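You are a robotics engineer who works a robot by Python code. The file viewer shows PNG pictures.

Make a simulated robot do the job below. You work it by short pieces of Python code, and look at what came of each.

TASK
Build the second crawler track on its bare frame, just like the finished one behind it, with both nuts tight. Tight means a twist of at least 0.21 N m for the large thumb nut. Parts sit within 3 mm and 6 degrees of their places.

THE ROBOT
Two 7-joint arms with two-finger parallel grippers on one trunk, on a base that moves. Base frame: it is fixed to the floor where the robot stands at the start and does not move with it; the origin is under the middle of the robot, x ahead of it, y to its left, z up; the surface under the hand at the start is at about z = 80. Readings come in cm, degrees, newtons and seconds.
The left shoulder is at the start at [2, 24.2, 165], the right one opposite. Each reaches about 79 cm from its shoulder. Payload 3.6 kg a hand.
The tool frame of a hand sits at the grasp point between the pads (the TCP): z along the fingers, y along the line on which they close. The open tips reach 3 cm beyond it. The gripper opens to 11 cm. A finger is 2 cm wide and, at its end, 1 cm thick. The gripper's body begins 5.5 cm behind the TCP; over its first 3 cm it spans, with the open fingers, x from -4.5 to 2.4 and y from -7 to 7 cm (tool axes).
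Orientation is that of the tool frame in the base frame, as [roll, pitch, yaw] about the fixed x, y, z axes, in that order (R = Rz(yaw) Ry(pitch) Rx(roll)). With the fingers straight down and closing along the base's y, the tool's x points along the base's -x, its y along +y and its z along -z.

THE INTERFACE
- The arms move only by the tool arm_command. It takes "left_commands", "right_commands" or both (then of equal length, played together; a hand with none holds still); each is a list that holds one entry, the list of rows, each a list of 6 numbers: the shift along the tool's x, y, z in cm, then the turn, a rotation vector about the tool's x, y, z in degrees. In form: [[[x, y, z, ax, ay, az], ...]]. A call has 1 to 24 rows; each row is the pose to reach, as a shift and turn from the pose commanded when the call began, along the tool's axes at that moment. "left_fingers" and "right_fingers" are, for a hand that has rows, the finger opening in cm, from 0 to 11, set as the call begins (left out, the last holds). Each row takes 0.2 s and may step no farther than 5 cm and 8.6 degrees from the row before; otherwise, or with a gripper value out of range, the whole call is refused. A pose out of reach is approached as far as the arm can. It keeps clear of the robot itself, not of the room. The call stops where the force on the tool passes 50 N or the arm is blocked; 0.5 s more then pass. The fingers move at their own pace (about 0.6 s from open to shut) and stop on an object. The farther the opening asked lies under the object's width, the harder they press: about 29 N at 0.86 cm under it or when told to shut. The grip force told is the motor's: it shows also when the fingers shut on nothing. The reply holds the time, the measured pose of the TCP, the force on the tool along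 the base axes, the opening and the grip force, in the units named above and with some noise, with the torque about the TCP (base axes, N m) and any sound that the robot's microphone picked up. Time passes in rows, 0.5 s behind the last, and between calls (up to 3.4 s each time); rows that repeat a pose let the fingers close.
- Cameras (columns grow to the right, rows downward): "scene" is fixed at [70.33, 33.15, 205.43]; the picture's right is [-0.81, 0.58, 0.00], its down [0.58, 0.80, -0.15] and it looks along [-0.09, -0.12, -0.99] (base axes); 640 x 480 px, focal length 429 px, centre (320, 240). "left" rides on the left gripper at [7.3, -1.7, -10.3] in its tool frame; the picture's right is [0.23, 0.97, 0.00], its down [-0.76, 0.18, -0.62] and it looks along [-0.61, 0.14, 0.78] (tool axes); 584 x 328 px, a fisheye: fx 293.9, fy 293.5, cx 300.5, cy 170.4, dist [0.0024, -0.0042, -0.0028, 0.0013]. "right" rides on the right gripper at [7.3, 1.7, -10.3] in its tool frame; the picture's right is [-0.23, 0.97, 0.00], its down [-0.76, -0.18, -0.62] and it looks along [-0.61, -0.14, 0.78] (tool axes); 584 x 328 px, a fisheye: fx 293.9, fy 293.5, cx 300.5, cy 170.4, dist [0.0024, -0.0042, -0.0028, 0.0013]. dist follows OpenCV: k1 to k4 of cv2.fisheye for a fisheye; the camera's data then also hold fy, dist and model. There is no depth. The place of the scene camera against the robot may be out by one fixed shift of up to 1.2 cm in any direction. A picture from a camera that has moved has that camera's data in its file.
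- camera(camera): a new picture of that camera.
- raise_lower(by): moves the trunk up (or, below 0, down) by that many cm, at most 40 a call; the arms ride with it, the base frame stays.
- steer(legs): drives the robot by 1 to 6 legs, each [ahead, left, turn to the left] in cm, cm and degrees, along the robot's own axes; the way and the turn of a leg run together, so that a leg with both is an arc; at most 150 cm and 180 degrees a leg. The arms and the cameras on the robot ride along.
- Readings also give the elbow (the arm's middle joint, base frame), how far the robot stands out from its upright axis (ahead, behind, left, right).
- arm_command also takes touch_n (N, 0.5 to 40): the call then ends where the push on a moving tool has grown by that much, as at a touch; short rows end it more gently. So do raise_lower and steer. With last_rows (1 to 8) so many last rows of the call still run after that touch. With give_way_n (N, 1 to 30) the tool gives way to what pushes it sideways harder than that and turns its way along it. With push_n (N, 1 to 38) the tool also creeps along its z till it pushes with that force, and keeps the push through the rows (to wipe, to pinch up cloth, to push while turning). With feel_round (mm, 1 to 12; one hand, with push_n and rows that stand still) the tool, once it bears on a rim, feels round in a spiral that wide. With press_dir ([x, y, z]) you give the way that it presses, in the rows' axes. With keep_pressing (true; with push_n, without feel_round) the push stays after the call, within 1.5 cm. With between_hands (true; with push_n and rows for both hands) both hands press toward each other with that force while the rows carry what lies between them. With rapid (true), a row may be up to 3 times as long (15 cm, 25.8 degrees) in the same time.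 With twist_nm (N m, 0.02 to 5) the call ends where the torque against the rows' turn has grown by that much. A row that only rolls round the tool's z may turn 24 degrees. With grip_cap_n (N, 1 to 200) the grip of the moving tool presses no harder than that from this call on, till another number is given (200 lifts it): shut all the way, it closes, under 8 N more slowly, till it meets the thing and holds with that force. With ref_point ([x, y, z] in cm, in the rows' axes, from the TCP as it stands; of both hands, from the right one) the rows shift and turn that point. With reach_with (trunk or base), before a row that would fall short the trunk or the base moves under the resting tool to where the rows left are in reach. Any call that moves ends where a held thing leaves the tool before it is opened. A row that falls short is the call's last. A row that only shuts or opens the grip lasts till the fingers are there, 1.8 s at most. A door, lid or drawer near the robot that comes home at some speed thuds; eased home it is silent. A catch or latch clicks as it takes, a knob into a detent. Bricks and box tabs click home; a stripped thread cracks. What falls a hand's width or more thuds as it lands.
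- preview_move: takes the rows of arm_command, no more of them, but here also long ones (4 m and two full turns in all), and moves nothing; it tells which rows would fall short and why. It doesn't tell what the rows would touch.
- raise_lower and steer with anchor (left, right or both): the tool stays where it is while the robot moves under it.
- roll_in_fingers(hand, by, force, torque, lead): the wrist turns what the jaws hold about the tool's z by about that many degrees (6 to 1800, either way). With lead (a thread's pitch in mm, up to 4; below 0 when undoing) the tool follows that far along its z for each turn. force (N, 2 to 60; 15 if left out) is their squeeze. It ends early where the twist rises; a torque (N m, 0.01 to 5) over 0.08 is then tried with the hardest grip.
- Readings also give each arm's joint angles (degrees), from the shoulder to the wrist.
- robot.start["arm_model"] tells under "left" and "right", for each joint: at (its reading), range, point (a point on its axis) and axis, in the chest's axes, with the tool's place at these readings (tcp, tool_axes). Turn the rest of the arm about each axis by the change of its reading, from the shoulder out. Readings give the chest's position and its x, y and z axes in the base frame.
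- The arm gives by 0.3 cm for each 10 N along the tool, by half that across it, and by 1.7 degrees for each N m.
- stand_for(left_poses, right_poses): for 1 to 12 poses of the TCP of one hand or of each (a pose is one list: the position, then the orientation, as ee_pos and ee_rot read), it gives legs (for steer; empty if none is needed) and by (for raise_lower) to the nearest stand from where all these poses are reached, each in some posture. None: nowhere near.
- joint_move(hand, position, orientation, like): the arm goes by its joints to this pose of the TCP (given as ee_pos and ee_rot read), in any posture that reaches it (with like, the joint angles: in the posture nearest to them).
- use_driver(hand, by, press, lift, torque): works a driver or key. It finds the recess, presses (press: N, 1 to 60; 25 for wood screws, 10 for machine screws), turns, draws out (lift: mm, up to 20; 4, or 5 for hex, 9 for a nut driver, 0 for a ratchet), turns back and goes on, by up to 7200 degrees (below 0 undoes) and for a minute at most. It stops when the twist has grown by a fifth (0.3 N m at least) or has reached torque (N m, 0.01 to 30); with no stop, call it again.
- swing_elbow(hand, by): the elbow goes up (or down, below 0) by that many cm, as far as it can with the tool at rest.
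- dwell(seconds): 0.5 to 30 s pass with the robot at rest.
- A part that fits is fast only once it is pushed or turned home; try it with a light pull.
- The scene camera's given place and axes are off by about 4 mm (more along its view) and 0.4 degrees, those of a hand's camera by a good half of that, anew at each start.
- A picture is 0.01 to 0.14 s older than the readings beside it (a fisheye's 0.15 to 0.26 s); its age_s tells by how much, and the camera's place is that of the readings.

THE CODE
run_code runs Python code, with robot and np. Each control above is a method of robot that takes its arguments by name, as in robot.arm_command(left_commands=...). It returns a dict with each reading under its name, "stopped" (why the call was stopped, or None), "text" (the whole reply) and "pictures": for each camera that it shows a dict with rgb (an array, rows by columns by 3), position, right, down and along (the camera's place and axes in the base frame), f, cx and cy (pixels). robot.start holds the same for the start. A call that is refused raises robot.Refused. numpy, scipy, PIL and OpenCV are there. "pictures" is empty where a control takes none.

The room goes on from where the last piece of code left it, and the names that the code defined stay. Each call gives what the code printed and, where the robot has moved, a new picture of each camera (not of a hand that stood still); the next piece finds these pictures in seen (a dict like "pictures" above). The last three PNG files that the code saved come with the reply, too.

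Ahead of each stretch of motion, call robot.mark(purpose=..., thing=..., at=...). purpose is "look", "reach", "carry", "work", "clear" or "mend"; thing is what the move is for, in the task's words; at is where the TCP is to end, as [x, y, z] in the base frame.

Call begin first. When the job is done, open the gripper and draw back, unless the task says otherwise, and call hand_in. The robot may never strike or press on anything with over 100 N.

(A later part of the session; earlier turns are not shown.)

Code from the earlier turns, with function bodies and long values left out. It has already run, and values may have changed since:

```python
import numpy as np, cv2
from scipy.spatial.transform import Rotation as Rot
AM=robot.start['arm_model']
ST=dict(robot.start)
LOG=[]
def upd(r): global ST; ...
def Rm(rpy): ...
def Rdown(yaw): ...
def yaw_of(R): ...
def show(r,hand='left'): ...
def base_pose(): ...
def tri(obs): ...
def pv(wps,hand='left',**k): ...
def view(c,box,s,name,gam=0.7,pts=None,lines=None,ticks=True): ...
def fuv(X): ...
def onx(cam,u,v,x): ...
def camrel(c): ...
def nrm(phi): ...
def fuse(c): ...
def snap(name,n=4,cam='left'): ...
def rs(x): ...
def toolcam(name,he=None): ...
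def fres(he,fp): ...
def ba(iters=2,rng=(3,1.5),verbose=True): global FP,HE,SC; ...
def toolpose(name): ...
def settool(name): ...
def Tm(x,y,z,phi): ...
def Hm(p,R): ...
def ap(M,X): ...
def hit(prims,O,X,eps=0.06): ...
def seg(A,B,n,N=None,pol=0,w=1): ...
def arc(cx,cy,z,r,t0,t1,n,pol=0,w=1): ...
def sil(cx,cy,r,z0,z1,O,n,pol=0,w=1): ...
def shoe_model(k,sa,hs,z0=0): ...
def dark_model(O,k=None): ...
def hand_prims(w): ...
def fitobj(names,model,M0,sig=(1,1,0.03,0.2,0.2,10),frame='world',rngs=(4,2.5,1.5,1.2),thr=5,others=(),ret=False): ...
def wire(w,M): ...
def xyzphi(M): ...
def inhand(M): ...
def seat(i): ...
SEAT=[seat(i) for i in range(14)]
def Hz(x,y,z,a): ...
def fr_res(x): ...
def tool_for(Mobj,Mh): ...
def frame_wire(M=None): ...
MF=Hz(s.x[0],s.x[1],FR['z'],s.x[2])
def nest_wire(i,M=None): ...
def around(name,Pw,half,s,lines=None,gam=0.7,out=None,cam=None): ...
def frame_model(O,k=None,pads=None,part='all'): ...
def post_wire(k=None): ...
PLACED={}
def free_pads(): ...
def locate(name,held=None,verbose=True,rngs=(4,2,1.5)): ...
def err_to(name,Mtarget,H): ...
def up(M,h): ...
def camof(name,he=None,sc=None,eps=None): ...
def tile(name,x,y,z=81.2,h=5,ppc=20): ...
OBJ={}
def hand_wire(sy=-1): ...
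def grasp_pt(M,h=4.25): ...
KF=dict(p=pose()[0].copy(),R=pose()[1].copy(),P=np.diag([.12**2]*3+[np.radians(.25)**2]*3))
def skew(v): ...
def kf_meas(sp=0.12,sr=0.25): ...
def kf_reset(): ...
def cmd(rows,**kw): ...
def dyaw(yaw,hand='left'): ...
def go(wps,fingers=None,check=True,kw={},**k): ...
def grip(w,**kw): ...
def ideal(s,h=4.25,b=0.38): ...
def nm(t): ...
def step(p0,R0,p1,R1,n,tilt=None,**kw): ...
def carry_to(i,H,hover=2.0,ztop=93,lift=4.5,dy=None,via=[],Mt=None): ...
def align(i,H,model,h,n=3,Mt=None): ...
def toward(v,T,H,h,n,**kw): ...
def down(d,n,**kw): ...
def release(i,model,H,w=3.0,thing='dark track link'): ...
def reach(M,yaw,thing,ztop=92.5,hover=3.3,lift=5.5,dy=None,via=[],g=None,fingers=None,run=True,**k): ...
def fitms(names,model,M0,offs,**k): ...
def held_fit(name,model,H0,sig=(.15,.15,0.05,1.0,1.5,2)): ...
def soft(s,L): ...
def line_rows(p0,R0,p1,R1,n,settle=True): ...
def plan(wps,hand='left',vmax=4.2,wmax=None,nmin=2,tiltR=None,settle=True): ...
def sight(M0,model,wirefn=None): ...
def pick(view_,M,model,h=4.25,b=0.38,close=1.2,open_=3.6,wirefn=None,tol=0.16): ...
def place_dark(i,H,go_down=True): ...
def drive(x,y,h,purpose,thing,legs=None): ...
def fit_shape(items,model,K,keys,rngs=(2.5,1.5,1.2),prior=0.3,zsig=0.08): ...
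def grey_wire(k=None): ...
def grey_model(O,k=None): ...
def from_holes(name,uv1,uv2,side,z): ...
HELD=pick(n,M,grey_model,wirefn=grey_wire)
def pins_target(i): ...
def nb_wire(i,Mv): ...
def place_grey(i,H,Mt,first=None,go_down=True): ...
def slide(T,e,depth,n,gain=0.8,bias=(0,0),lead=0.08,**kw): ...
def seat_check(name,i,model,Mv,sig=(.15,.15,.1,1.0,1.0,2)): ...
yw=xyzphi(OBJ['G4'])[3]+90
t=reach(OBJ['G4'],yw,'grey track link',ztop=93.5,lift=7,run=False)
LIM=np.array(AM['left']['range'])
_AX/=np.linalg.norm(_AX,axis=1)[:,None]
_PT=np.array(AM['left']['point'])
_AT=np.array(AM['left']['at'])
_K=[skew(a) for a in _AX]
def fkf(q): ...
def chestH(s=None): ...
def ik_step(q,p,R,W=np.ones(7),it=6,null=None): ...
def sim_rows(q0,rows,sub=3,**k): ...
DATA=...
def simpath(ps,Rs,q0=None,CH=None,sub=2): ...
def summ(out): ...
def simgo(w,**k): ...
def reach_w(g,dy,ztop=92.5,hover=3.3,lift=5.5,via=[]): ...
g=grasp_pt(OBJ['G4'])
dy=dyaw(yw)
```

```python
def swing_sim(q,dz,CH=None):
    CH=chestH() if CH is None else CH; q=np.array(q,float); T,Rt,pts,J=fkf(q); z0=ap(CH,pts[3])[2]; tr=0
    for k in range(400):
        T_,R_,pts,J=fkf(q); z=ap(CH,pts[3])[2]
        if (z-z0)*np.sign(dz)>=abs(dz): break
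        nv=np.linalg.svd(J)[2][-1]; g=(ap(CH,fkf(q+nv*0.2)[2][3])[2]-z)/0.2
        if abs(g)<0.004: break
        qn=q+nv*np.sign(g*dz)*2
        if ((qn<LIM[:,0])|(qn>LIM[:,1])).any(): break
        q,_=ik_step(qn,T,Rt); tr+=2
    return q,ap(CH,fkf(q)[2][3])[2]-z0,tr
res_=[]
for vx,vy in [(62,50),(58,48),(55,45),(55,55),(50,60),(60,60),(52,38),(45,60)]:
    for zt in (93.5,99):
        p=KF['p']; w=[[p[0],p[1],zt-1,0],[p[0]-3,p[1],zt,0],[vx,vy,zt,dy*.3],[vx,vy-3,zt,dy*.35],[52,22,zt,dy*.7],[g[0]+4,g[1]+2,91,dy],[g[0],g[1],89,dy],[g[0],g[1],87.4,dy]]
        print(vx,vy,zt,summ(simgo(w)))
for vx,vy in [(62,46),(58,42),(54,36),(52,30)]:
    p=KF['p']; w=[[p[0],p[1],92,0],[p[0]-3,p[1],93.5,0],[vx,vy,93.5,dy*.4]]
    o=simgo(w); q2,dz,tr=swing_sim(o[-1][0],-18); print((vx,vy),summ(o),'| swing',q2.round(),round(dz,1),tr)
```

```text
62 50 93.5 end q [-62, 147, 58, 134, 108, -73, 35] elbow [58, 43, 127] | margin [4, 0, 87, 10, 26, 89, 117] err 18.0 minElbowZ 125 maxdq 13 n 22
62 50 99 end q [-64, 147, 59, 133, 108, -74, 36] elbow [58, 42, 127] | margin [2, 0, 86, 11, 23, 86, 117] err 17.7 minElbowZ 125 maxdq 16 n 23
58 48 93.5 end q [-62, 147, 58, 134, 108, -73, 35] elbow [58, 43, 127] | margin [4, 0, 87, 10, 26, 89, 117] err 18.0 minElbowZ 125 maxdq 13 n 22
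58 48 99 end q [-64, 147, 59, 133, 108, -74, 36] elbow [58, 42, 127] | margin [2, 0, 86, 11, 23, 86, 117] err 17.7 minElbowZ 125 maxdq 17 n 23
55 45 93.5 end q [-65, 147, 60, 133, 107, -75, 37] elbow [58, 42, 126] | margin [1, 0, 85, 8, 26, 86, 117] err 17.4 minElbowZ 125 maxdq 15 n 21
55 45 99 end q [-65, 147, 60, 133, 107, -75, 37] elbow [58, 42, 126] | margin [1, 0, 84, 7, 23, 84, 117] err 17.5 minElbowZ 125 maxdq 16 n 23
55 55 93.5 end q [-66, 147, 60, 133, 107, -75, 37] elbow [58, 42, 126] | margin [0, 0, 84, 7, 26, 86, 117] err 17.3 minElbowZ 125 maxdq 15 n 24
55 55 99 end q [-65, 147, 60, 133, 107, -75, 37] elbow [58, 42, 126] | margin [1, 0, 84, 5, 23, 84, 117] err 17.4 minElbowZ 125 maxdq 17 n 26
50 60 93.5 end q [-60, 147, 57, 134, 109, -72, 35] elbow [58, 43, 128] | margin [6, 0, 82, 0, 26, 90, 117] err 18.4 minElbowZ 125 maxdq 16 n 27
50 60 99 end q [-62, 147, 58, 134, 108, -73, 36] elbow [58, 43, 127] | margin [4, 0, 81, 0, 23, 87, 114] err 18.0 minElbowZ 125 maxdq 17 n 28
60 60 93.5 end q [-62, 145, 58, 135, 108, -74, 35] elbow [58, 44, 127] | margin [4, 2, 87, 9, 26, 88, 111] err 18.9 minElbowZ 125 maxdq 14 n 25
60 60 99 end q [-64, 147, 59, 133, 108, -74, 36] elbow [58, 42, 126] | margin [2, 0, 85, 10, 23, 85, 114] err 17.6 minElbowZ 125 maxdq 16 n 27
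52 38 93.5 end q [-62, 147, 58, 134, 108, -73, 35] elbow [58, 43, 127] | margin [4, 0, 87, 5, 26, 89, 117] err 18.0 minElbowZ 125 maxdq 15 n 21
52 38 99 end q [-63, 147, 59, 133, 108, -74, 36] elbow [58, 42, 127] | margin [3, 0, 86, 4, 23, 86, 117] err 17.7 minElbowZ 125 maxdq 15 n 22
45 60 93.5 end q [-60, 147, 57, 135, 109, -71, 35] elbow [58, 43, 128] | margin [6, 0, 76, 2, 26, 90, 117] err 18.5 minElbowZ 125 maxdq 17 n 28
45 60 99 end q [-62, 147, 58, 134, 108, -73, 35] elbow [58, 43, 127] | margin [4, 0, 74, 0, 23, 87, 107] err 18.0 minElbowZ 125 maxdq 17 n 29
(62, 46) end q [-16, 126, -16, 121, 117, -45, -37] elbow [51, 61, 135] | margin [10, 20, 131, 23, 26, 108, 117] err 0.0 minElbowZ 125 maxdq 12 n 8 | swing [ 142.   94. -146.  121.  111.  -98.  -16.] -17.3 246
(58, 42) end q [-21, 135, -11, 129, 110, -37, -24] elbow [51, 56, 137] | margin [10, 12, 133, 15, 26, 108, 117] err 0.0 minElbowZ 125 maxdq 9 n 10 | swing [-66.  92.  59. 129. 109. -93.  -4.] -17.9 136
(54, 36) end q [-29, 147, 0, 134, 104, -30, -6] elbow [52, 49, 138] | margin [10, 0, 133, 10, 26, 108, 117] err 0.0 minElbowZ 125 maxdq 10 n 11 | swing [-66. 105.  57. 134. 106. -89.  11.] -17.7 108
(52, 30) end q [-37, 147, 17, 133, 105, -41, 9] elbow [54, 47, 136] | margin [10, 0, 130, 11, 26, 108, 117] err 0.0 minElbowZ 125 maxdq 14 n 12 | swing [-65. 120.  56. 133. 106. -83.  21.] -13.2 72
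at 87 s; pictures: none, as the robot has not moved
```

```python
def ik_all(p,R,CH=None,n=60,seed=0):
    CH=chestH() if CH is None else CH; Ci=np.linalg.inv(CH); rng=np.random.default_rng(seed); out=[]
    for k in range(n):
        q=rng.uniform(LIM[:,0]*0.8,LIM[:,1]*0.8); q[3]=90; q[5]=-abs(q[5]); 
        T,Rt,_,_=fkf(q); pc=ap(Ci,p); Rc=Ci[:3,:3]@R; rv=Rot.from_matrix(Rc@Rt.T).as_rotvec()
        for s in np.linspace(0.1,1,10): q,err=ik_step(q,T+(pc-T)*s,Rot.from_rotvec(rv*s).as_matrix()@Rt)
        if err<0.05 and np.linalg.norm(Rot.from_matrix(fkf(q)[1]@Rc.T).as_rotvec())<0.01: out.append(q)
    return out
CH=chestH(); p=KF['p']
o=simgo([[p[0],p[1],92,0],[p[0]-3,p[1]-1,95,0],[68,40,96,0]]); qa=o[-1][0]; print(summ(o))
tgt=np.array([40,13,95.]); sols=ik_all(tgt,Rdown(yw)); sols=[q for q in sols if q[1]<90 and q[5]<0 and q[4]>0]
sols.sort(key=lambda q:ap(CH,fkf(q)[2][3])[2])
for q in sols[::max(1,len(sols)//8)]:
    tr=[fkf(qa+(q-qa)*s) for s in np.linspace(0,1,9)]; P_=np.array([ap(CH,t[0]) for t in tr]); tilt=[np.degrees(np.arccos(-(CH[:3,:3]@t[1])[2,2])) for t in tr]
    print(q.round(),'elbow',ap(CH,fkf(q)[2][3]).round(),'path',P_[1:-1:2].round().tolist(),'minz',P_[:,2].min().round(),'tilt',np.max(tilt).round())
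```

```text
end q [-29, 132, 2, 106, 134, -52, -37] elbow [53, 56, 134] | margin [10, 15, 133, 38, 26, 107, 117] err 0.0 minElbowZ 125 maxdq 9 n 7
code59:15: RuntimeWarning: invalid value encountered in arccos
  tr=[fkf(qa+(q-qa)*s) for s in np.linspace(0,1,9)]; P_=np.array([ap(CH,t[0]) for t in tr]); tilt=[np.degrees(np.arccos(-(CH[:3,:3]@t[1])[2,2])) for t in tr]
[  62.   17.  -65.  120.  133. -158.   76.] elbow [ 53.  36. 102.] path [[65.0, 47.0, 95.0], [55.0, 47.0, 89.0], [48.0, 35.0, 86.0], [43.0, 20.0, 90.0]] minz 86.0 tilt nan
[  63.   18.  -66.  120.  130. -153.   73.] elbow [ 53.  36. 103.] path [[65.0, 47.0, 95.0], [56.0, 46.0, 89.0], [48.0, 35.0, 86.0], [43.0, 20.0, 90.0]] minz 86.0 tilt nan
[  64.   18.  -66.  120.  130. -153.   72.] elbow [ 53.  36. 103.] path [[65.0, 47.0, 95.0], [56.0, 46.0, 89.0], [48.0, 35.0, 86.0], [43.0, 20.0, 90.0]] minz 86.0 tilt nan
[  65.   19.  -67.  120.  128. -150.   70.] elbow [ 53.  36. 104.] path [[65.0, 47.0, 95.0], [56.0, 46.0, 89.0], [48.0, 34.0, 86.0], [43.0, 20.0, 90.0]] minz 86.0 tilt nan
[  69.   20.  -71.  120.  124. -141.   65.] elbow [ 54.  37. 105.] path [[66.0, 46.0, 95.0], [57.0, 46.0, 89.0], [49.0, 33.0, 86.0], [43.0, 19.0, 91.0]] minz 86.0 tilt nan
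[  70.   20.  -72.  120.  123. -139.   64.] elbow [ 55.  37. 106.] path [[66.0, 46.0, 95.0], [57.0, 46.0, 89.0], [49.0, 33.0, 86.0], [43.0, 19.0, 91.0]] minz 86.0 tilt nan
[  71.   21.  -73.  120.  122. -137.   63.] elbow [ 55.  37. 106.] path [[66.0, 46.0, 95.0], [57.0, 46.0, 89.0], [49.0, 33.0, 86.0], [43.0, 19.0, 91.0]] minz 86.0 tilt nan
[  82.   23.  -84.  120.  117. -120.   55.] elbow [ 57.  36. 111.] path [[66.0, 46.0, 95.0], [58.0, 45.0, 89.0], [50.0, 30.0, 87.0], [43.0, 17.0, 92.0]] minz 87.0 tilt nan
[  82.   23.  -85.  120.  117. -119.   55.] elbow [ 57.  36. 111.] path [[66.0, 46.0, 95.0], [58.0, 45.0, 89.0], [50.0, 30.0, 87.0], [43.0, 17.0, 92.0]] minz 87.0 tilt nan
[  89.   23.  -91.  120.  116. -110.   51.] elbow [ 57.  36. 114.] path [[67.0, 46.0, 96.0], [59.0, 44.0, 89.0], [50.0, 28.0, 88.0], [42.0, 16.0, 93.0]] minz 87.0 tilt nan
[  98.   22. -100.  120.  114.  -97.   47.] elbow [ 57.  36. 119.] path [[67.0, 47.0, 96.0], [59.0, 43.0, 89.0], [50.0, 26.0, 89.0], [41.0, 15.0, 93.0]] minz 87.0 tilt nan
[ 124.   11. -127.  120.  117.  -60.   32.] elbow [ 53.  32. 131.] path [[67.0, 46.0, 96.0], [60.0, 37.0, 89.0], [47.0, 16.0, 93.0], [37.0, 11.0, 96.0]] minz 89.0 tilt nan
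[ 126.    9. -128.  120.  117.  -57.   30.] elbow [ 53.  32. 132.] path [[67.0, 46.0, 96.0], [60.0, 36.0, 89.0], [47.0, 15.0, 94.0], [36.0, 11.0, 96.0]] minz 89.0 tilt nan
at 87 s; pictures: none, as the robot has not moved
```

```python
g=grasp_pt(OBJ['G4']); p=KF['p'].copy()
robot.mark(purpose='reach',thing='grey track link',at=list(g.round(1)))
r=go([[p[0],p[1],92,0],[p[0]-2,p[1]-1,95.5,0],[66,39,97,0]],settle=False)
tgt=np.array([36,10.5,95.]); sols=[q for q in ik_all(tgt,Rdown(yw)) if q[1]<90 and q[5]<0 and q[4]>0]
like=min(sols,key=lambda q:abs(ap(CH,fkf(q)[2][3])[2]-113)); print(like.round(),ap(CH,fkf(like)[2][3]).round())
try:
    r=upd(robot.joint_move(hand='left',position=list(tgt),orientation=[180,0,float(yw)],like=[float(a) for a in like])); kf_reset(); show(r)
except robot.Refused as ex: print('refused',ex)
```

```text
t=88.7 stop: None | pos [66.03, 39.02, 97.01] rot [180.0, -0.1, 75.8] F [0.5, -0.6, -0.3] T [-0.02, -0.01, 0.0] w 2.99 gf 0.0 
   q [-25.5, 133.2, 1.2, 110.8, 132.6, -52.5, -32.5] elbow [52.5, 55.85, 135.41] base [7.95, 29.81, -35.4] chest [12.23, 26.93, 119.37]
   >> left joints allow a turn about the tool's z of: [160.0, -220.0]
   >> stops so far: 1
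   rows 7 innov [ 0.03  0.02  0.01  0.1  -0.02  0.08]
[  89.   14.  -91.  117.  116. -111.   57.] [ 56.  32. 114.]
t=92.5 stop: None | pos [36.03, 10.56, 94.94] rot [-179.9, -0.1, 63.5] F [0.6, -0.2, -0.5] T [-0.01, -0.03, -0.01] w 2.99 gf 0.0 
   q [90.2, 14.5, -92.7, 117.2, 116.0, -108.6, 56.5] elbow [55.5, 31.45, 114.92] base [7.94, 29.81, -35.4] chest [12.22, 26.92, 119.4]
   >> stops so far: 1
at 92 s; pictures: scene, left
```

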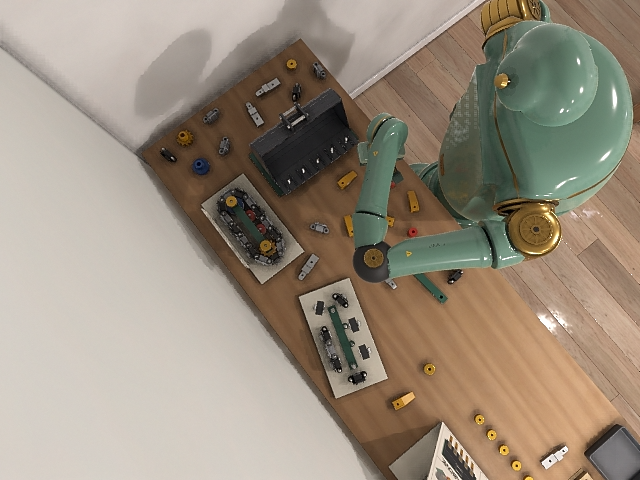

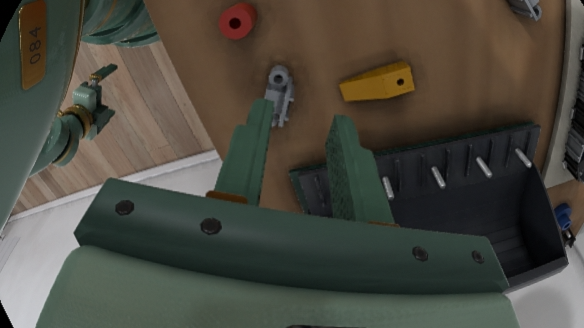

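```python
snap('j1')
dy=dyaw(yw); r=go([[g[0]+0.6,g[1]+0.5,91,dy],[g[0],g[1],89,dy],[g[0],g[1],87.4,dy]],vmax=3)
n,M,info=sight(OBJ['G4'],grey_model,grey_wire)
HELD=pick(n,M,grey_model,wirefn=grey_wire)
Mt=pins_target(1)
w,pt=carry_to(1,HELD,ztop=94.5,hover=4.3,Mt=MF@Mt)
print(summ(simgo(w)),pv(w))
```

```text
t=94.2 stop: None | pos [33.15, 7.72, 87.42] rot [179.8, -0.1, 63.0] F [0.5, 0.2, 0.2] T [0.03, -0.01, -0.02] w 2.99 gf 0.1 
   q [79.0, 7.1, -96.8, 107.4, 102.5, -105.7, 53.6] elbow [52.42, 28.94, 109.0] base [7.94, 29.81, -35.4] chest [12.16, 26.73, 119.74]
   >> left joints allow a turn about the tool's z of: [230.0, -120.0]
   >> stops so far: 1
   rows 6 innov [-0.12 -0.02  0.02 -0.   -0.22 -0.25]
seen [ 32.94   7.88  79.81 -27.74] {'n': 130, 'nvis': 155, 'med': 0.29, 'inl': 108, 'dx': [0.02, 0.03, -0.03, 0.08, 0.1, -0.99]}
t=95.4 stop: None | pos [33.33, 7.68, 84.05] rot [179.9, 0.0, 62.6] F [0.3, -0.5, -0.6] T [-0.06, -0.01, -0.01] w 3.59 gf 0.0 
   q [74.8, 7.3, -98.3, 104.4, 97.0, -103.2, 49.8] elbow [51.57, 29.9, 106.46] base [7.94, 29.81, -35.4] chest [12.15, 26.75, 119.74]
   >> left joints allow a turn about the tool's z of: [220.0, -120.0]
   >> stops so far: 1
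before closing [-0.02 -0.46  4.27] [0.1 0.  0.2] 123 0.25 108
t=96.0 stop: None | pos [33.34, 7.66, 84.1] rot [179.8, 0.0, 62.0] F [-0.4, -0.7, -0.9] T [-0.01, -0.02, 0.02] w 2.31 gf 28.7 
   q [74.8, 7.3, -98.2, 104.4, 97.1, -103.3, 49.3] elbow [51.57, 29.9, 106.46] base [7.94, 29.81, -35.4] chest [12.15, 26.74, 119.74]
   >> left joints allow a turn about the tool's z of: [220.0, -120.0]
   >> stops so far: 1
held (array([-0.1 , -0.39,  4.24]), array([ 0.5,  0.4, -0.2])) {'n': 109, 'nvis': 134, 'med': 0.29, 'inl': 90, 'dx': [0.08, -0.01, 0.03, -0.47, 0.42, 0.19]}
HELD (array([-0.1 , -0.39,  4.24]), array([0., 0., 0.]))
pins [[-2.04, -0.0], [2.04, 0.06]] apart 4.08
end q [78, 79, -86, 78, 115, -88, -15] elbow [52, 65, 117] | margin [82, 30, 49, 14, 47, 57, 114] err 0.0 minElbowZ 107 maxdq 9 n 21 (21, 'every row is in reach')
at 96 s; pictures: scene, left, c.png, a.png
```

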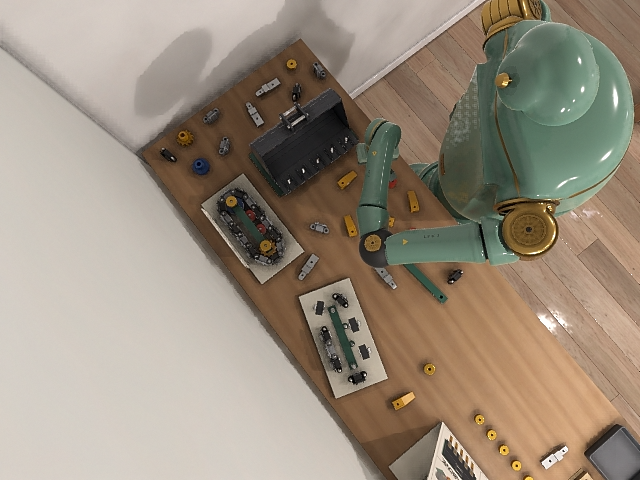

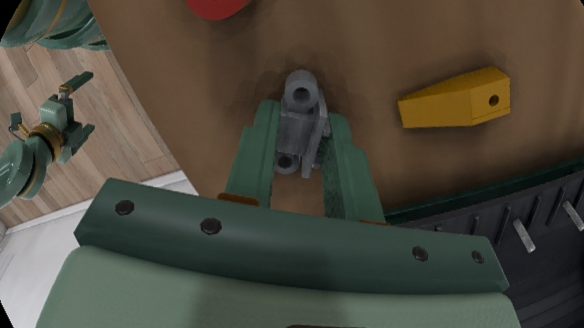

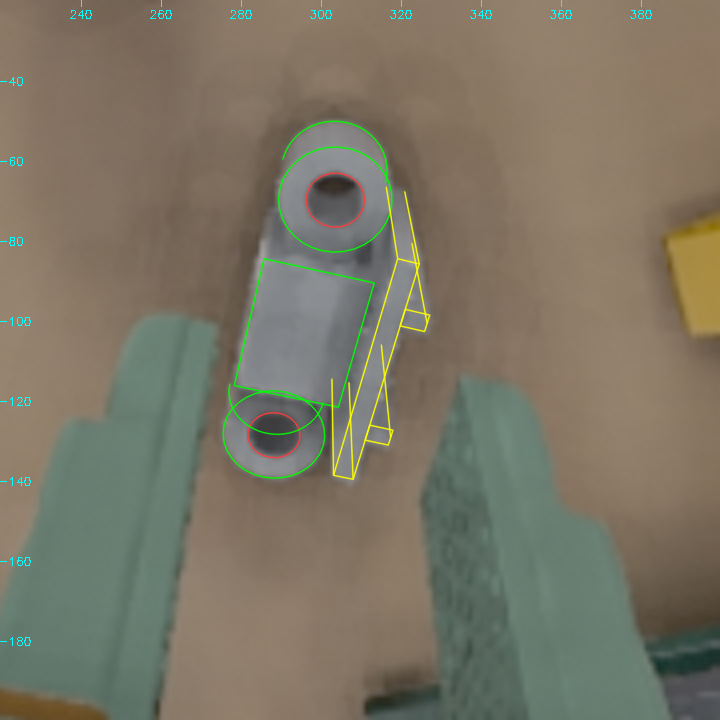

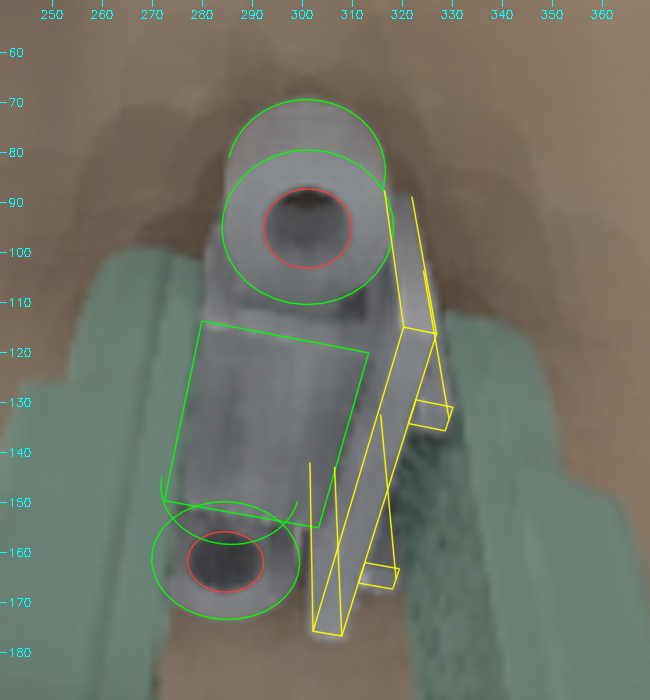

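```python
def place_grey(i,H,Mt):
    v,Mv,T,e=align(i,H,grey_model,0,Mt=Mt)
    slide(T,e,e[0][2]-2.85,2,gain=0.9,bias=(0,-0.02),lead=0.3)
    v,Mv,T,e=align(i,H,grey_model,0,Mt=Mt)
    if np.linalg.norm(e[0][:2])>0.17:
        slide(T,e,max(0.05,e[0][2]-2.7),1,gain=0.8,lead=0.03); v,Mv,T,e=align(i,H,grey_model,0,Mt=Mt)
    if np.linalg.norm(e[0][:2])<=0.17:
        r=slide(T,e,e[0][2]+0.22,9,gain=0.75,lead=0.1,touch_n=7)
        v,Mv,T,e=align(i,H,grey_model,0,Mt=Mt)
    view(camof(v),(220,20,400,200),5,'b.png',gam=0.55,lines=nb_wire(i,Mv))
    return v,Mv,T,e
robot.mark(purpose='carry',thing='grey track link',at=list(pt.round(1)))
r=go(w)
v,Mv,T,e=place_grey(1,HELD,Mt)
```

```text
t=100.6 stop: None | pos [76.36, 52.24, 89.68] rot [-179.7, 0.3, 105.5] F [0.5, 0.8, -0.7] T [-0.02, 0.02, -0.02] w 2.31 gf 28.7 
   q [74.4, 79.2, -81.6, 77.9, 115.2, -88.9, -14.6] elbow [51.95, 65.4, 116.23] base [7.94, 29.81, -35.4] chest [12.17, 26.77, 119.7]
   >> left joints allow a turn about the tool's z of: [160.0, -180.0]
   >> stops so far: 1
   rows 21 innov [ 0.02 -0.03  0.1  -0.37  0.21 -0.34]
frame {'n': 97, 'nvis': 118, 'med': 0.22, 'inl': 96, 'dx': [0.02, 0.04, 0.01, 0.03, 0.02, -0.03]}
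err (array([0.1 , 0.02, 4.4 ]), array([-0.2, -0.3, -0.3]))
t=101.7 stop: None | pos [76.34, 52.33, 88.02] rot [-179.7, 0.3, 105.5] F [-0.1, -0.3, -0.5] T [0.0, 0.01, -0.02] w 2.31 gf 29.6 
   q [72.5, 78.1, -82.1, 76.3, 114.2, -85.8, -16.4] elbow [51.95, 65.13, 115.75] base [7.94, 29.81, -35.4] chest [12.18, 26.77, 119.7]
   >> left joints allow a turn about the tool's z of: [150.0, -190.0]
   >> stops so far: 1
frame {'n': 88, 'nvis': 112, 'med': 0.21, 'inl': 87, 'dx': [0.02, 0.03, -0.09, 0.0, -0.01, 0.11]}
err (array([0.04, 0.08, 2.75]), array([-0.2, -0.3, -0.3]))
t=104.7 stop: stopped in row 11 (left hand): the force on the tool changed by as much as was asked; the commanded pose now lies on the row's line, as far along as the tool got | pos [76.43, 52.19, 85.44] rot [179.9, 0.2, 106.2] F [0.4, 0.3, 1.5] T [0.0, -0.02, 0.01] w 2.31 gf 28.2 
   q [69.4, 76.3, -82.6, 74.2, 112.3, -81.0, -18.0] elbow [52.33, 64.35, 114.89] base [7.94, 29.81, -35.4] chest [12.16, 26.75, 119.7]
   >> left joints allow a turn about the tool's z of: [150.0, -190.0]
   >> stops so far: 1
   >> stopped in row 11 (left hand): the force on the tool changed by as much as was asked; the commanded pose now lies on the row's line, as far along as the tool got
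frame {'n': 73, 'nvis': 89, 'med': 0.21, 'inl': 70, 'dx': [0.03, 0.05, 0.07, -0.0, 0.02, 0.27]}
err (array([0.1 , 0.06, 0.03]), array([ 0.1, -0.2,  0.1]))
at 105 s; pictures: scene, left, b.png
```

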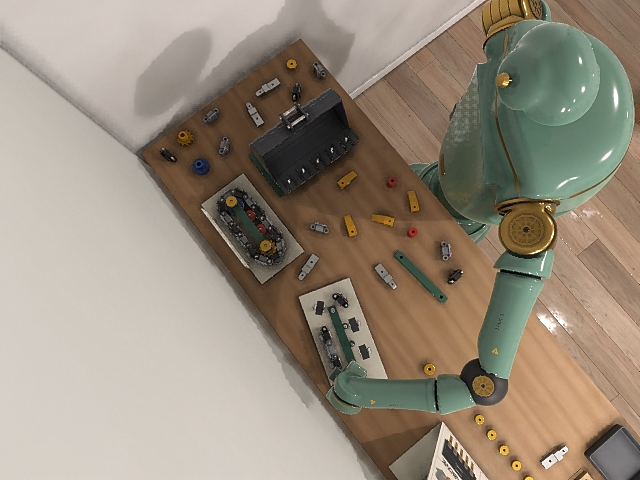

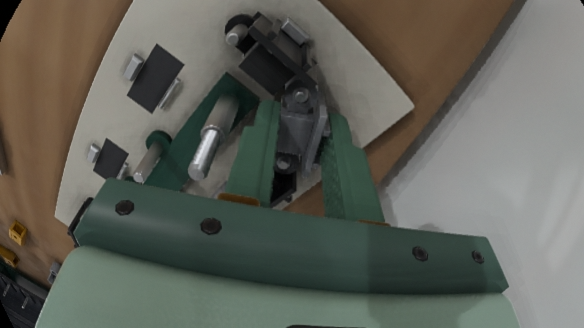

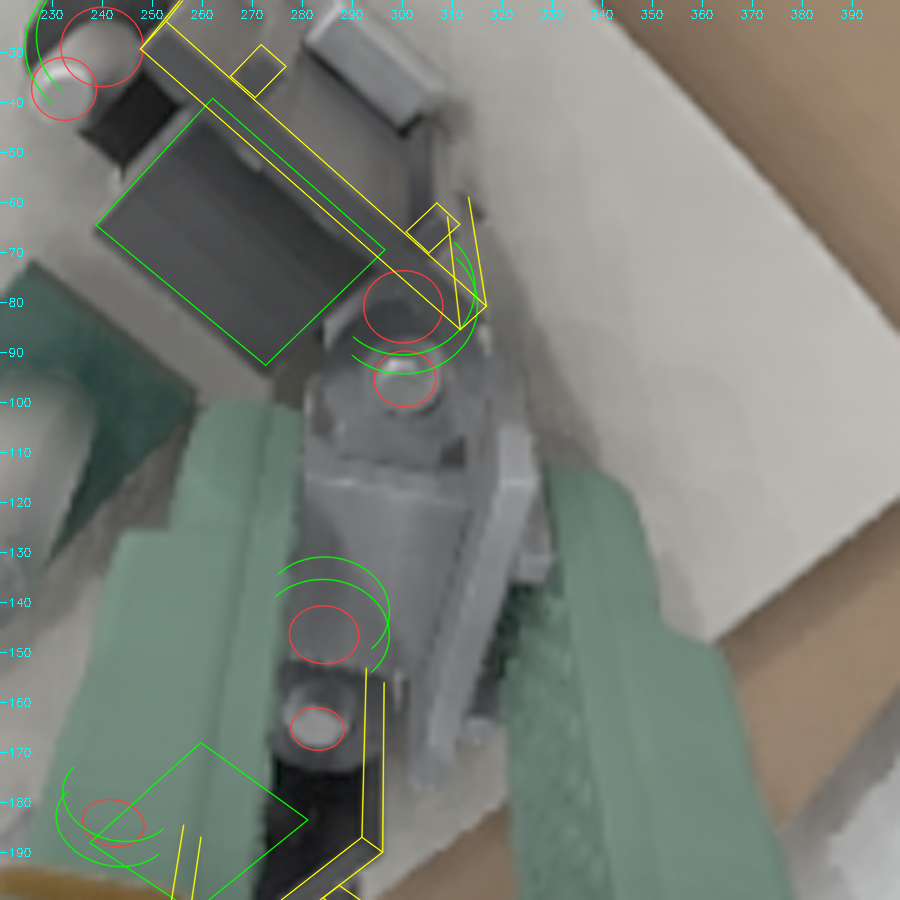

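```python
view(camof('S0'),(240,80,370,200),8,'a.png',gam=0.6)
view(camof('S0'),(155,100,245,185),11,'b.png',gam=0.6)
cR=camof('R0'); cS=camof('S0')
print('lip',tri([(cS,(341.5,97.8)),(cR,(346,51.5))]),'rear',tri([(cS,(331.5,89)),(cR,(286,54.5))]))
print('pin1',tri([(cS,(305.3,113.5)),(cR,(349.6,150.6))]),'pin2',tri([(cS,(298,105.5)),(cR,(314,151))]))
```

```text
lip (array([33.24, -9.2 , 95.66]), [[0.3, 0.1], [-0.7, 0.8]]) rear (array([ 32.99, -14.79,  92.13]), [[-1.2, -0.8], [2.8, -2.5]])
pin1 (array([ 44.1 , -10.7 ,  96.72]), [[0.7, 0.4], [-1.4, 1.2]]) pin2 (array([ 44.11, -14.51,  95.31]), [[-0.0, -0.0], [0.1, -0.0]])
at 105 s; pictures: a.png, b.png
```

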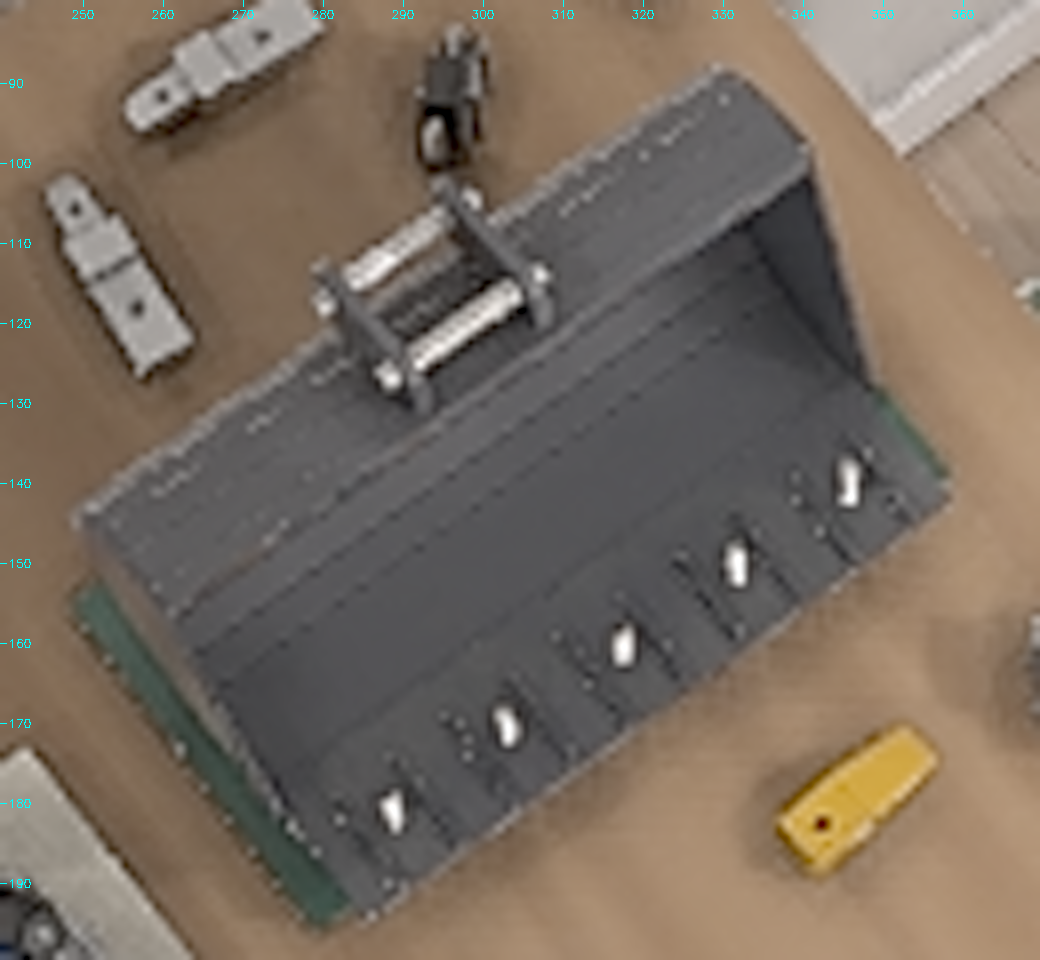

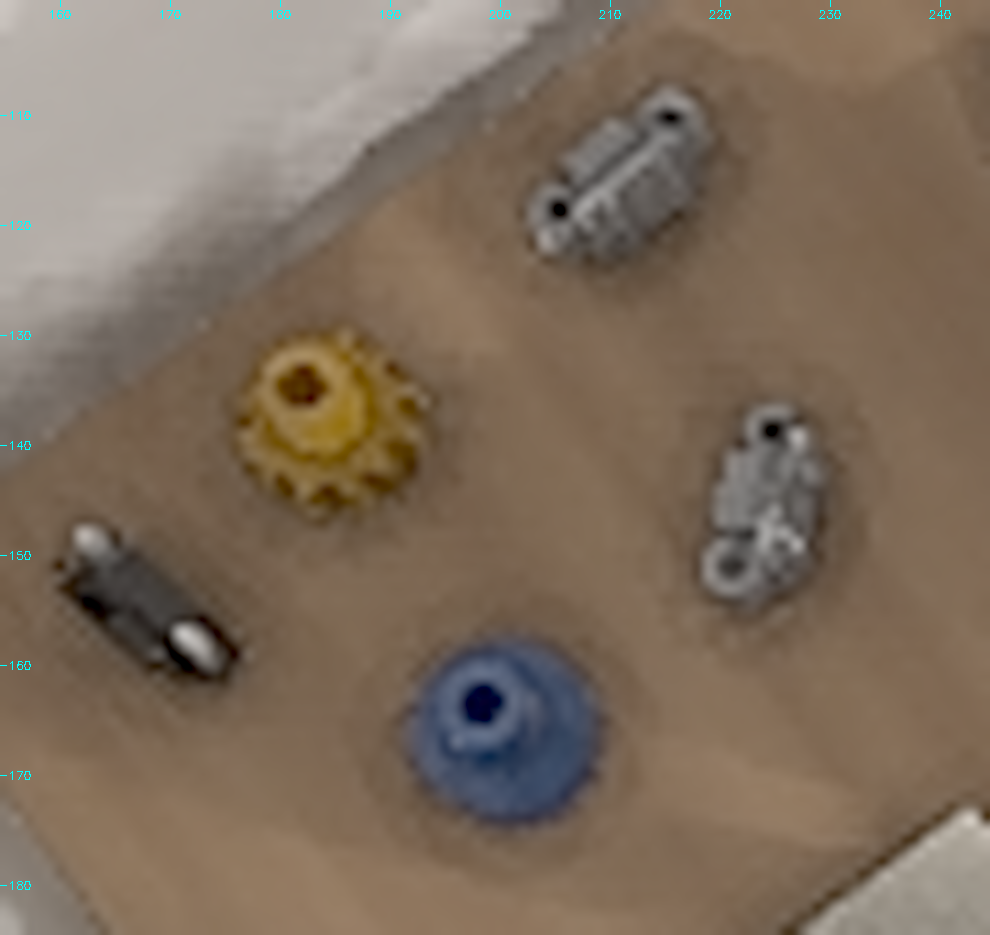

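```python
import copy
OBST={'bucket':([32.5,-16.5,79],[61.5,-8,96]),'bucketF':([32.5,-8,79],[61.5,-4,90]),'bucketL':([32.5,-4,79],[61.5,1.5,85]),'brk':([43.5,-16.5,79],[51,-9,98.3]),'sign':([80,-10,79],[83,13.5,93]),'model':([68,-9,79],[79,14.5,88]),'leaf':([61,79,79],[82,115,106])}
def clear_pts(Pn,rad):
    out={}
    for k,(lo,hi) in OBST.items(): out[k]=(np.linalg.norm(np.maximum(0,np.maximum(np.array(lo)-Pn,Pn-np.array(hi))),axis=1)-rad).min()
    out['wallR']=((Pn[:,1]-(-39.07+0.0443*(Pn[:,0]-26.65)-1.9))-rad).min(); out['wallB']=((88.4-0.0443*(Pn[:,1]+36)+1.9-Pn[:,0])-rad).min()
    return out
_HP=np.array([[x,y,z] for x in (-2.4,2.4) for y in np.linspace(-5.35,5.35,5) for z in (-5.5,-10)]+[[-4.5,y,z] for y in (-1.8,1.8) for z in (-7,-11)]+[[x,y,z] for x in (6.8,9.4) for y in (-3.2,-0.4) for z in (-9.7,-13)]+[[x,y,z] for x in (-1,1) for y in (-2.9,2.9) for z in (3,0,-3)])
_LP=np.array([[x,y,4.3] for x in (-2.8,0,2.8) for y in (-1.2,1.2)])
def clearance(out,ps,Rs,CH,held):
    best={}
    for o,p,R in zip(out,ps,Rs):
        sh=ap(CH,_PT[1]); el,wr=o[2],o[3]; t=np.linspace(0,1,8)[:,None]
        for tag,Pn,rad in (('arm',np.r_[sh+(el-sh)*t,el+(wr-el)*t,[p+R@[0,0,-14]]],np.r_[[5.5]*7,6,6,[4.6]*7,4]),('hand',(np.r_[_HP,_LP] if held else _HP)@R.T+p,0)):
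            for k,v in clear_pts(Pn,rad).items(): best[tag+':'+k]=min(best.get(tag+':'+k,99),v)
    return {k:round(float(v),1) for k,v in best.items() if v<4}
def vgo(w,held=False,tag='',**k):
    p0,R0,ps,Rs=plan(w,**k); CH=chestH(); o=simpath(ps,Rs)
    print(tag,summ(o),clearance(o,ps,Rs,CH,held)); ST['left_joint angles']=list(o[-1][0]); KF['p'],KF['R']=ps[-1].copy(),Rs[-1]; return o
def vdrive(x,y,h):
    b=base_pose(); D=Hz(x,y,0,h)@np.linalg.inv(Hz(b[0],b[1],0,b[2])); C=D@chestH()
    ST['chest position']=list(C[:3,3]); ST['chest axes']=C[:3,:3].T.tolist(); ST['robot x, y, heading']=[x,y,h]
    KF['p']=ap(D,KF['p']); KF['R']=D[:3,:3]@KF['R']; print('  drive -> tool',KF['p'].round(1),round(yaw_of(KF['R'])),'shoulder',ap(C,_PT[1]).round(1))
def vswing(dz):
    q,d,tr=swing_sim(ST['left_joint angles'],dz); ST['left_joint angles']=list(q); print('  swing',round(d,1),q.round())
class Virt:
    def __enter__(s): s.a=copy.deepcopy(dict(ST)); s.b=copy.deepcopy(KF)
    def __exit__(s,*e): ST.clear(); ST.update(s.a); KF.clear(); KF.update(s.b)
def vpick(k,s,ztop=93,via=[],dy=None,held_tag='',lift=6.5):
    M=OBJ[k]; g=grasp_pt(M); yaw=xyzphi(M)[3]+90*s; dy=dyaw(yaw) if dy is None else dy
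    vgo(reach_w(g,dy,ztop=ztop,hover=0,lift=lift,via=[[*v[:3],v[3]*dy] for v in via]),tag='%s dy %d'%(k,dy)); return ideal(s)
def vplace(i,H,ztop=94,via=[],dy=None,lift=4.5):
    pt,Rt=tool_for(MF@SEAT[i],H); dy=dyaw(yaw_of(Rt)) if dy is None else dy
    vgo(carry_to(i,H,hover=0,ztop=ztop,lift=lift,dy=dy,via=[[*v[:3],v[3]*dy] for v in via])[0],held=True,tag='seat%d dy %d'%(i,dy))
with Virt():
    p=KF['p']; vgo([[p[0],p[1],92,0],[p[0]-1,p[1],94,0],[68,52,94,20]])
    vdrive(8.9,8,-45)
    H=vpick('D5',-1,lift=0); vplace(12,H)
    H=vpick('D6',1,ztop=96,via=[[52,5,105,.5],[42,-16,105,.9]])
    vplace(10,H,ztop=103,lift=12,via=[[46,-5,106,.4],[58,22,98,.8]])
    H=vpick('G2',1); vplace(11,H)
    H=vpick('G3',1); vplace(9,H)
    H=vpick('G5',1,ztop=95,via=[[69,10,96,.5],[69,-10,96,.9]]); vplace(13,H,ztop=95,via=[[69,-8,96,.3],[69,15,96,.6]])
```

```text
end q [76, 94, -81, 105, 115, -92, 20] elbow [47, 70, 120] | margin [93, 53, 65, 39, 47, 69, 152] err 0.0 minElbowZ 115 maxdq 11 n 8 {}
  drive -> tool [71.8 19.9 94. ] 116 shoulder [ 31.   20.1 119.5]
D5 dy 71 end q [64, 147, -147, 125, 64, -15, 41] elbow [28, 49, 132] | margin [95, 0, 0, 6, 49, 74, 129] err 0.0 minElbowZ 120 maxdq 15 n 16 {}
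seat12 dy -112 end q [-18, 112, -69, 79, 3, 37, 18] elbow [56, 38, 127] | margin [48, 1, 2, 14, 96, 123, 132] err 0.0 minElbowZ 127 maxdq 18 n 21 {}
D6 dy 148 end q [-65, 147, 47, 103, 118, -61, 163] elbow [61, 12, 126] | margin [1, 0, 71, 5, 30, 81, 4] err 24.3 minElbowZ 126 maxdq 73 n 29 {'arm:bucket': 3.2, 'arm:brk': 2.9, 'hand:bucket': 0.0, 'hand:brk': 0.5}
seat10 dy 31 end q [38, 113, -90, 97, 125, -39, 100] elbow [49, 45, 128] | margin [1, 0, 57, 0, 19, 99, 1] err 21.1 minElbowZ 126 maxdq 20 n 28 {'hand:bucket': 2.0, 'hand:brk': 0.9}
G2 dy -15 end q [61, 146, -144, 140, 37, -26, 129] elbow [29, 48, 133] | margin [100, 1, 3, 3, 35, 118, 39] err 3.2 minElbowZ 128 maxdq 21 n 14 {}
seat11 dy 15 end q [-45, 123, -59, 89, 41, 39, 172] elbow [60, 30, 127] | margin [21, 1, 0, 1, 123, 121, 0] err 2.5 minElbowZ 127 maxdq 14 n 15 {}
G3 dy 52 end q [-47, 146, -22, 121, 141, 3, 170] elbow [60, 17, 132] | margin [19, 1, 77, 16, 23, 118, 1] err 4.6 minElbowZ 128 maxdq 33 n 14 {}
seat9 dy -52 end q [20, 114, -77, 104, 122, -31, 107] elbow [51, 42, 129] | margin [22, 1, 70, 12, 23, 126, 2] err 4.6 minElbowZ 129 maxdq 14 n 14 {}
G5 dy -34 end q [-66, 147, 45, 87, 126, -64, 146] elbow [61, 12, 125] | margin [0, 0, 70, 27, 23, 94, 26] err 12.4 minElbowZ 125 maxdq 13 n 21 {'arm:bucket': 3.8, 'hand:bucket': 0.0, 'hand:model': 3.2}
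seat13 dy 4 end q [-23, 49, 67, 65, 88, -119, 70] elbow [43, 44, 103] | margin [0, 0, 73, 32, 32, 29, 24] err 11.8 minElbowZ 103 maxdq 10 n 26 {'hand:bucket': 2.1, 'hand:model': 3.4}
at 105 s; pictures: none, as the robot has not moved
```

```python
def vraise(by):
    b=base_pose(); z=ST['chest position'][2]+by; th=max(0,8.16*((165-z)/45.6)**2.4); f=36*np.sin(np.radians(th))
    C=Hz(b[0],b[1],0,b[2])@Hm([f,0,z],Rm([0,th,0])); KF['p']=KF['p']+[0,0,by]
    o=simpath([KF['p']],[KF['R']],CH=C,sub=6); ST['left_joint angles']=list(o[-1][0]); ST['chest position']=list(C[:3,3]); ST['chest axes']=C[:3,:3].T.tolist()
for by,sw,st in [(8,-12,(8.9,7,-45)),(5,-12,(8.9,7,-45)),(8,-12,(8.9,3,-35))]:
  print('=====',by,sw,st)
  with Virt():
    vraise(by); vswing(sw)
    vdrive(*st)
    H=vpick('D5',-1,lift=0); vplace(12,H)
    H=vpick('D6',1,ztop=96,via=[[52,8,106,.5],[41,-20,106,.9],[39,-24,100,1]])
    vplace(10,H,ztop=105,lift=16,via=[[46,-5,106,.4],[58,22,98,.8]])
    H=vpick('G2',1); vplace(11,H)
    H=vpick('G3',1); vplace(9,H)
```

```text
===== 8 -12 (8.9, 7, -45)
  swing -12.0 [  28.   51.   -2.   69.   89. -121.  -12.]
  drive -> tool [80.1 17.8 93.4] 96 shoulder [ 29.6  20.5 127.6]
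D5 dy 91 end q [-56, -11, 65, 115, 78, -93, 16] elbow [9, 37, 111] | margin [8, 12, 82, 18, 68, 43, 137] err 0.0 minElbowZ 110 maxdq 14 n 17 {'hand:model': 3.4, 'hand:wallB': 3.2}
seat12 dy -112 end q [-30, 48, 49, 65, 87, -96, -82] elbow [40, 45, 111] | margin [1, 12, 78, 21, 64, 54, 90] err 0.0 minElbowZ 111 maxdq 9 n 21 {}
D6 dy 148 end q [-66, 144, 42, 111, 110, -56, 169] elbow [60, 14, 134] | margin [0, 3, 82, 3, 42, 51, 3] err 24.7 minElbowZ 111 maxdq 16 n 30 {'arm:bucket': 3.2, 'arm:brk': 3.0, 'hand:bucket': 0.0, 'hand:brk': 1.0}
seat10 dy 31 end q [20, 99, -83, 84, 131, -30, 93] elbow [52, 43, 130] | margin [0, 3, 64, 7, 24, 94, 3] err 24.1 minElbowZ 130 maxdq 16 n 29 {'hand:bucket': 2.0, 'hand:brk': 2.2}
G2 dy -15 end q [-40, 90, -73, 127, 125, 53, 32] elbow [51, 44, 125] | margin [26, 30, 59, 13, 32, 111, 73] err 0.0 minElbowZ 125 maxdq 20 n 14 {}
seat11 dy 15 end q [-66, 118, -42, 82, 49, 35, 170] elbow [59, 32, 130] | margin [0, 20, 68, 7, 41, 108, 2] err 2.1 minElbowZ 126 maxdq 20 n 15 {}
G3 dy 52 end q [-63, 144, -15, 113, 147, 6, 164] elbow [60, 17, 134] | margin [0, 3, 93, 26, 17, 121, 0] err 4.7 minElbowZ 130 maxdq 51 n 14 {}
seat9 dy -52 end q [-5, 101, -60, 92, 122, -25, 105] elbow [53, 41, 131] | margin [1, 1, 84, 20, 17, 139, 8] err 4.0 minElbowZ 131 maxdq 12 n 14 {}
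===== 5 -12 (8.9, 7, -45)
  swing -12.0 [  27.   52.   -2.   71.   90. -120.  -12.]
  drive -> tool [80.1 17.8 90.4] 96 shoulder [ 30.1  20.  124.5]
D5 dy 91 end q [-53, -13, 72, 118, 83, -102, 17] elbow [9, 35, 108] | margin [10, 10, 75, 14, 63, 42, 133] err 0.0 minElbowZ 107 maxdq 15 n 18 {'arm:wallB': 3.9, 'hand:model': 2.3, 'hand:wallB': 3.0}
seat12 dy -112 end q [-28, 45, 57, 70, 86, -107, -79] elbow [40, 44, 107] | margin [3, 10, 71, 18, 59, 42, 93] err 0.0 minElbowZ 107 maxdq 9 n 21 {}
D6 dy 148 end q [-65, 146, 43, 107, 114, -57, 165] elbow [60, 13, 131] | margin [0, 1, 77, 1, 36, 40, 7] err 23.0 minElbowZ 107 maxdq 16 n 30 {'arm:bucket': 3.2, 'arm:brk': 3.0, 'hand:bucket': 0.0, 'hand:brk': 1.0}
seat10 dy 31 end q [28, 104, -88, 89, 129, -32, 95] elbow [51, 43, 129] | margin [1, 1, 59, 2, 23, 97, 0] err 22.4 minElbowZ 129 maxdq 14 n 29 {'hand:bucket': 2.0, 'hand:brk': 2.2}
G2 dy -15 end q [-28, 94, -89, 131, 119, 56, 34] elbow [52, 42, 124] | margin [38, 24, 53, 9, 33, 108, 72] err 0.0 minElbowZ 124 maxdq 28 n 14 {}
seat11 dy 15 end q [-66, 120, -46, 80, 48, 41, 170] elbow [60, 30, 127] | margin [0, 17, 54, 4, 47, 106, 2] err 0.0 minElbowZ 125 maxdq 19 n 15 {}
G3 dy 52 end q [-61, 145, -16, 115, 150, 9, 160] elbow [60, 16, 132] | margin [3, 0, 86, 21, 14, 117, 0] err 3.8 minElbowZ 128 maxdq 36 n 14 {}
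seat9 dy -52 end q [0, 107, -65, 97, 126, -24, 101] elbow [53, 40, 131] | margin [7, 2, 79, 17, 14, 137, 12] err 3.9 minElbowZ 131 maxdq 11 n 14 {}
===== 8 -12 (8.9, 3, -35)
  swing -12.0 [  28.   51.   -2.   69.   89. -121.  -12.]
  drive -> tool [77.1 25.9 93.4] 106 shoulder [ 27.   19.9 127.6]
D5 dy 81 end q [-51, 1, 62, 113, 78, -98, 18] elbow [8, 37, 109] | margin [13, 24, 85, 24, 69, 43, 140] err 0.0 minElbowZ 109 maxdq 13 n 16 {}
seat12 dy -112 end q [-10, 56, 29, 54, 86, -95, -87] elbow [41, 43, 111] | margin [6, 24, 80, 24, 64, 50, 85] err 0.0 minElbowZ 110 maxdq 10 n 21 {}
D6 dy 148 end q [-62, 144, 44, 118, 110, -59, 166] elbow [57, 19, 136] | margin [4, 3, 81, 8, 41, 48, 6] err 28.0 minElbowZ 112 maxdq 16 n 30 {'arm:bucket': 3.2, 'arm:brk': 3.0, 'hand:bucket': 0.0, 'hand:brk': 1.0}
seat10 dy 31 end q [4, 91, -51, 77, 119, -47, 101] elbow [46, 44, 126] | margin [2, 1, 90, 9, 26, 90, 0] err 27.4 minElbowZ 126 maxdq 11 n 29 {'hand:bucket': 2.0, 'hand:brk': 2.2}
G2 dy -15 end q [-66, 101, -43, 125, 128, 45, 34] elbow [48, 43, 127] | margin [0, 21, 77, 15, 36, 116, 69] err 0.0 minElbowZ 127 maxdq 42 n 14 {}
seat11 dy 15 end q [-64, 128, -42, 88, 52, 34, 165] elbow [56, 31, 132] | margin [1, 8, 84, 9, 39, 110, 7] err 6.2 minElbowZ 127 maxdq 17 n 15 {}
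G3 dy 52 end q [-63, 146, -9, 106, 138, -4, 172] elbow [58, 20, 134] | margin [2, 0, 95, 33, 26, 117, 0] err 5.7 minElbowZ 132 maxdq 70 n 14 {}
seat9 dy -52 end q [-20, 92, -26, 85, 111, -46, 112] elbow [47, 44, 126] | margin [1, 1, 108, 27, 26, 118, 0] err 5.1 minElbowZ 126 maxdq 14 n 14 {}
at 105 s; pictures: none, as the robot has not moved
```

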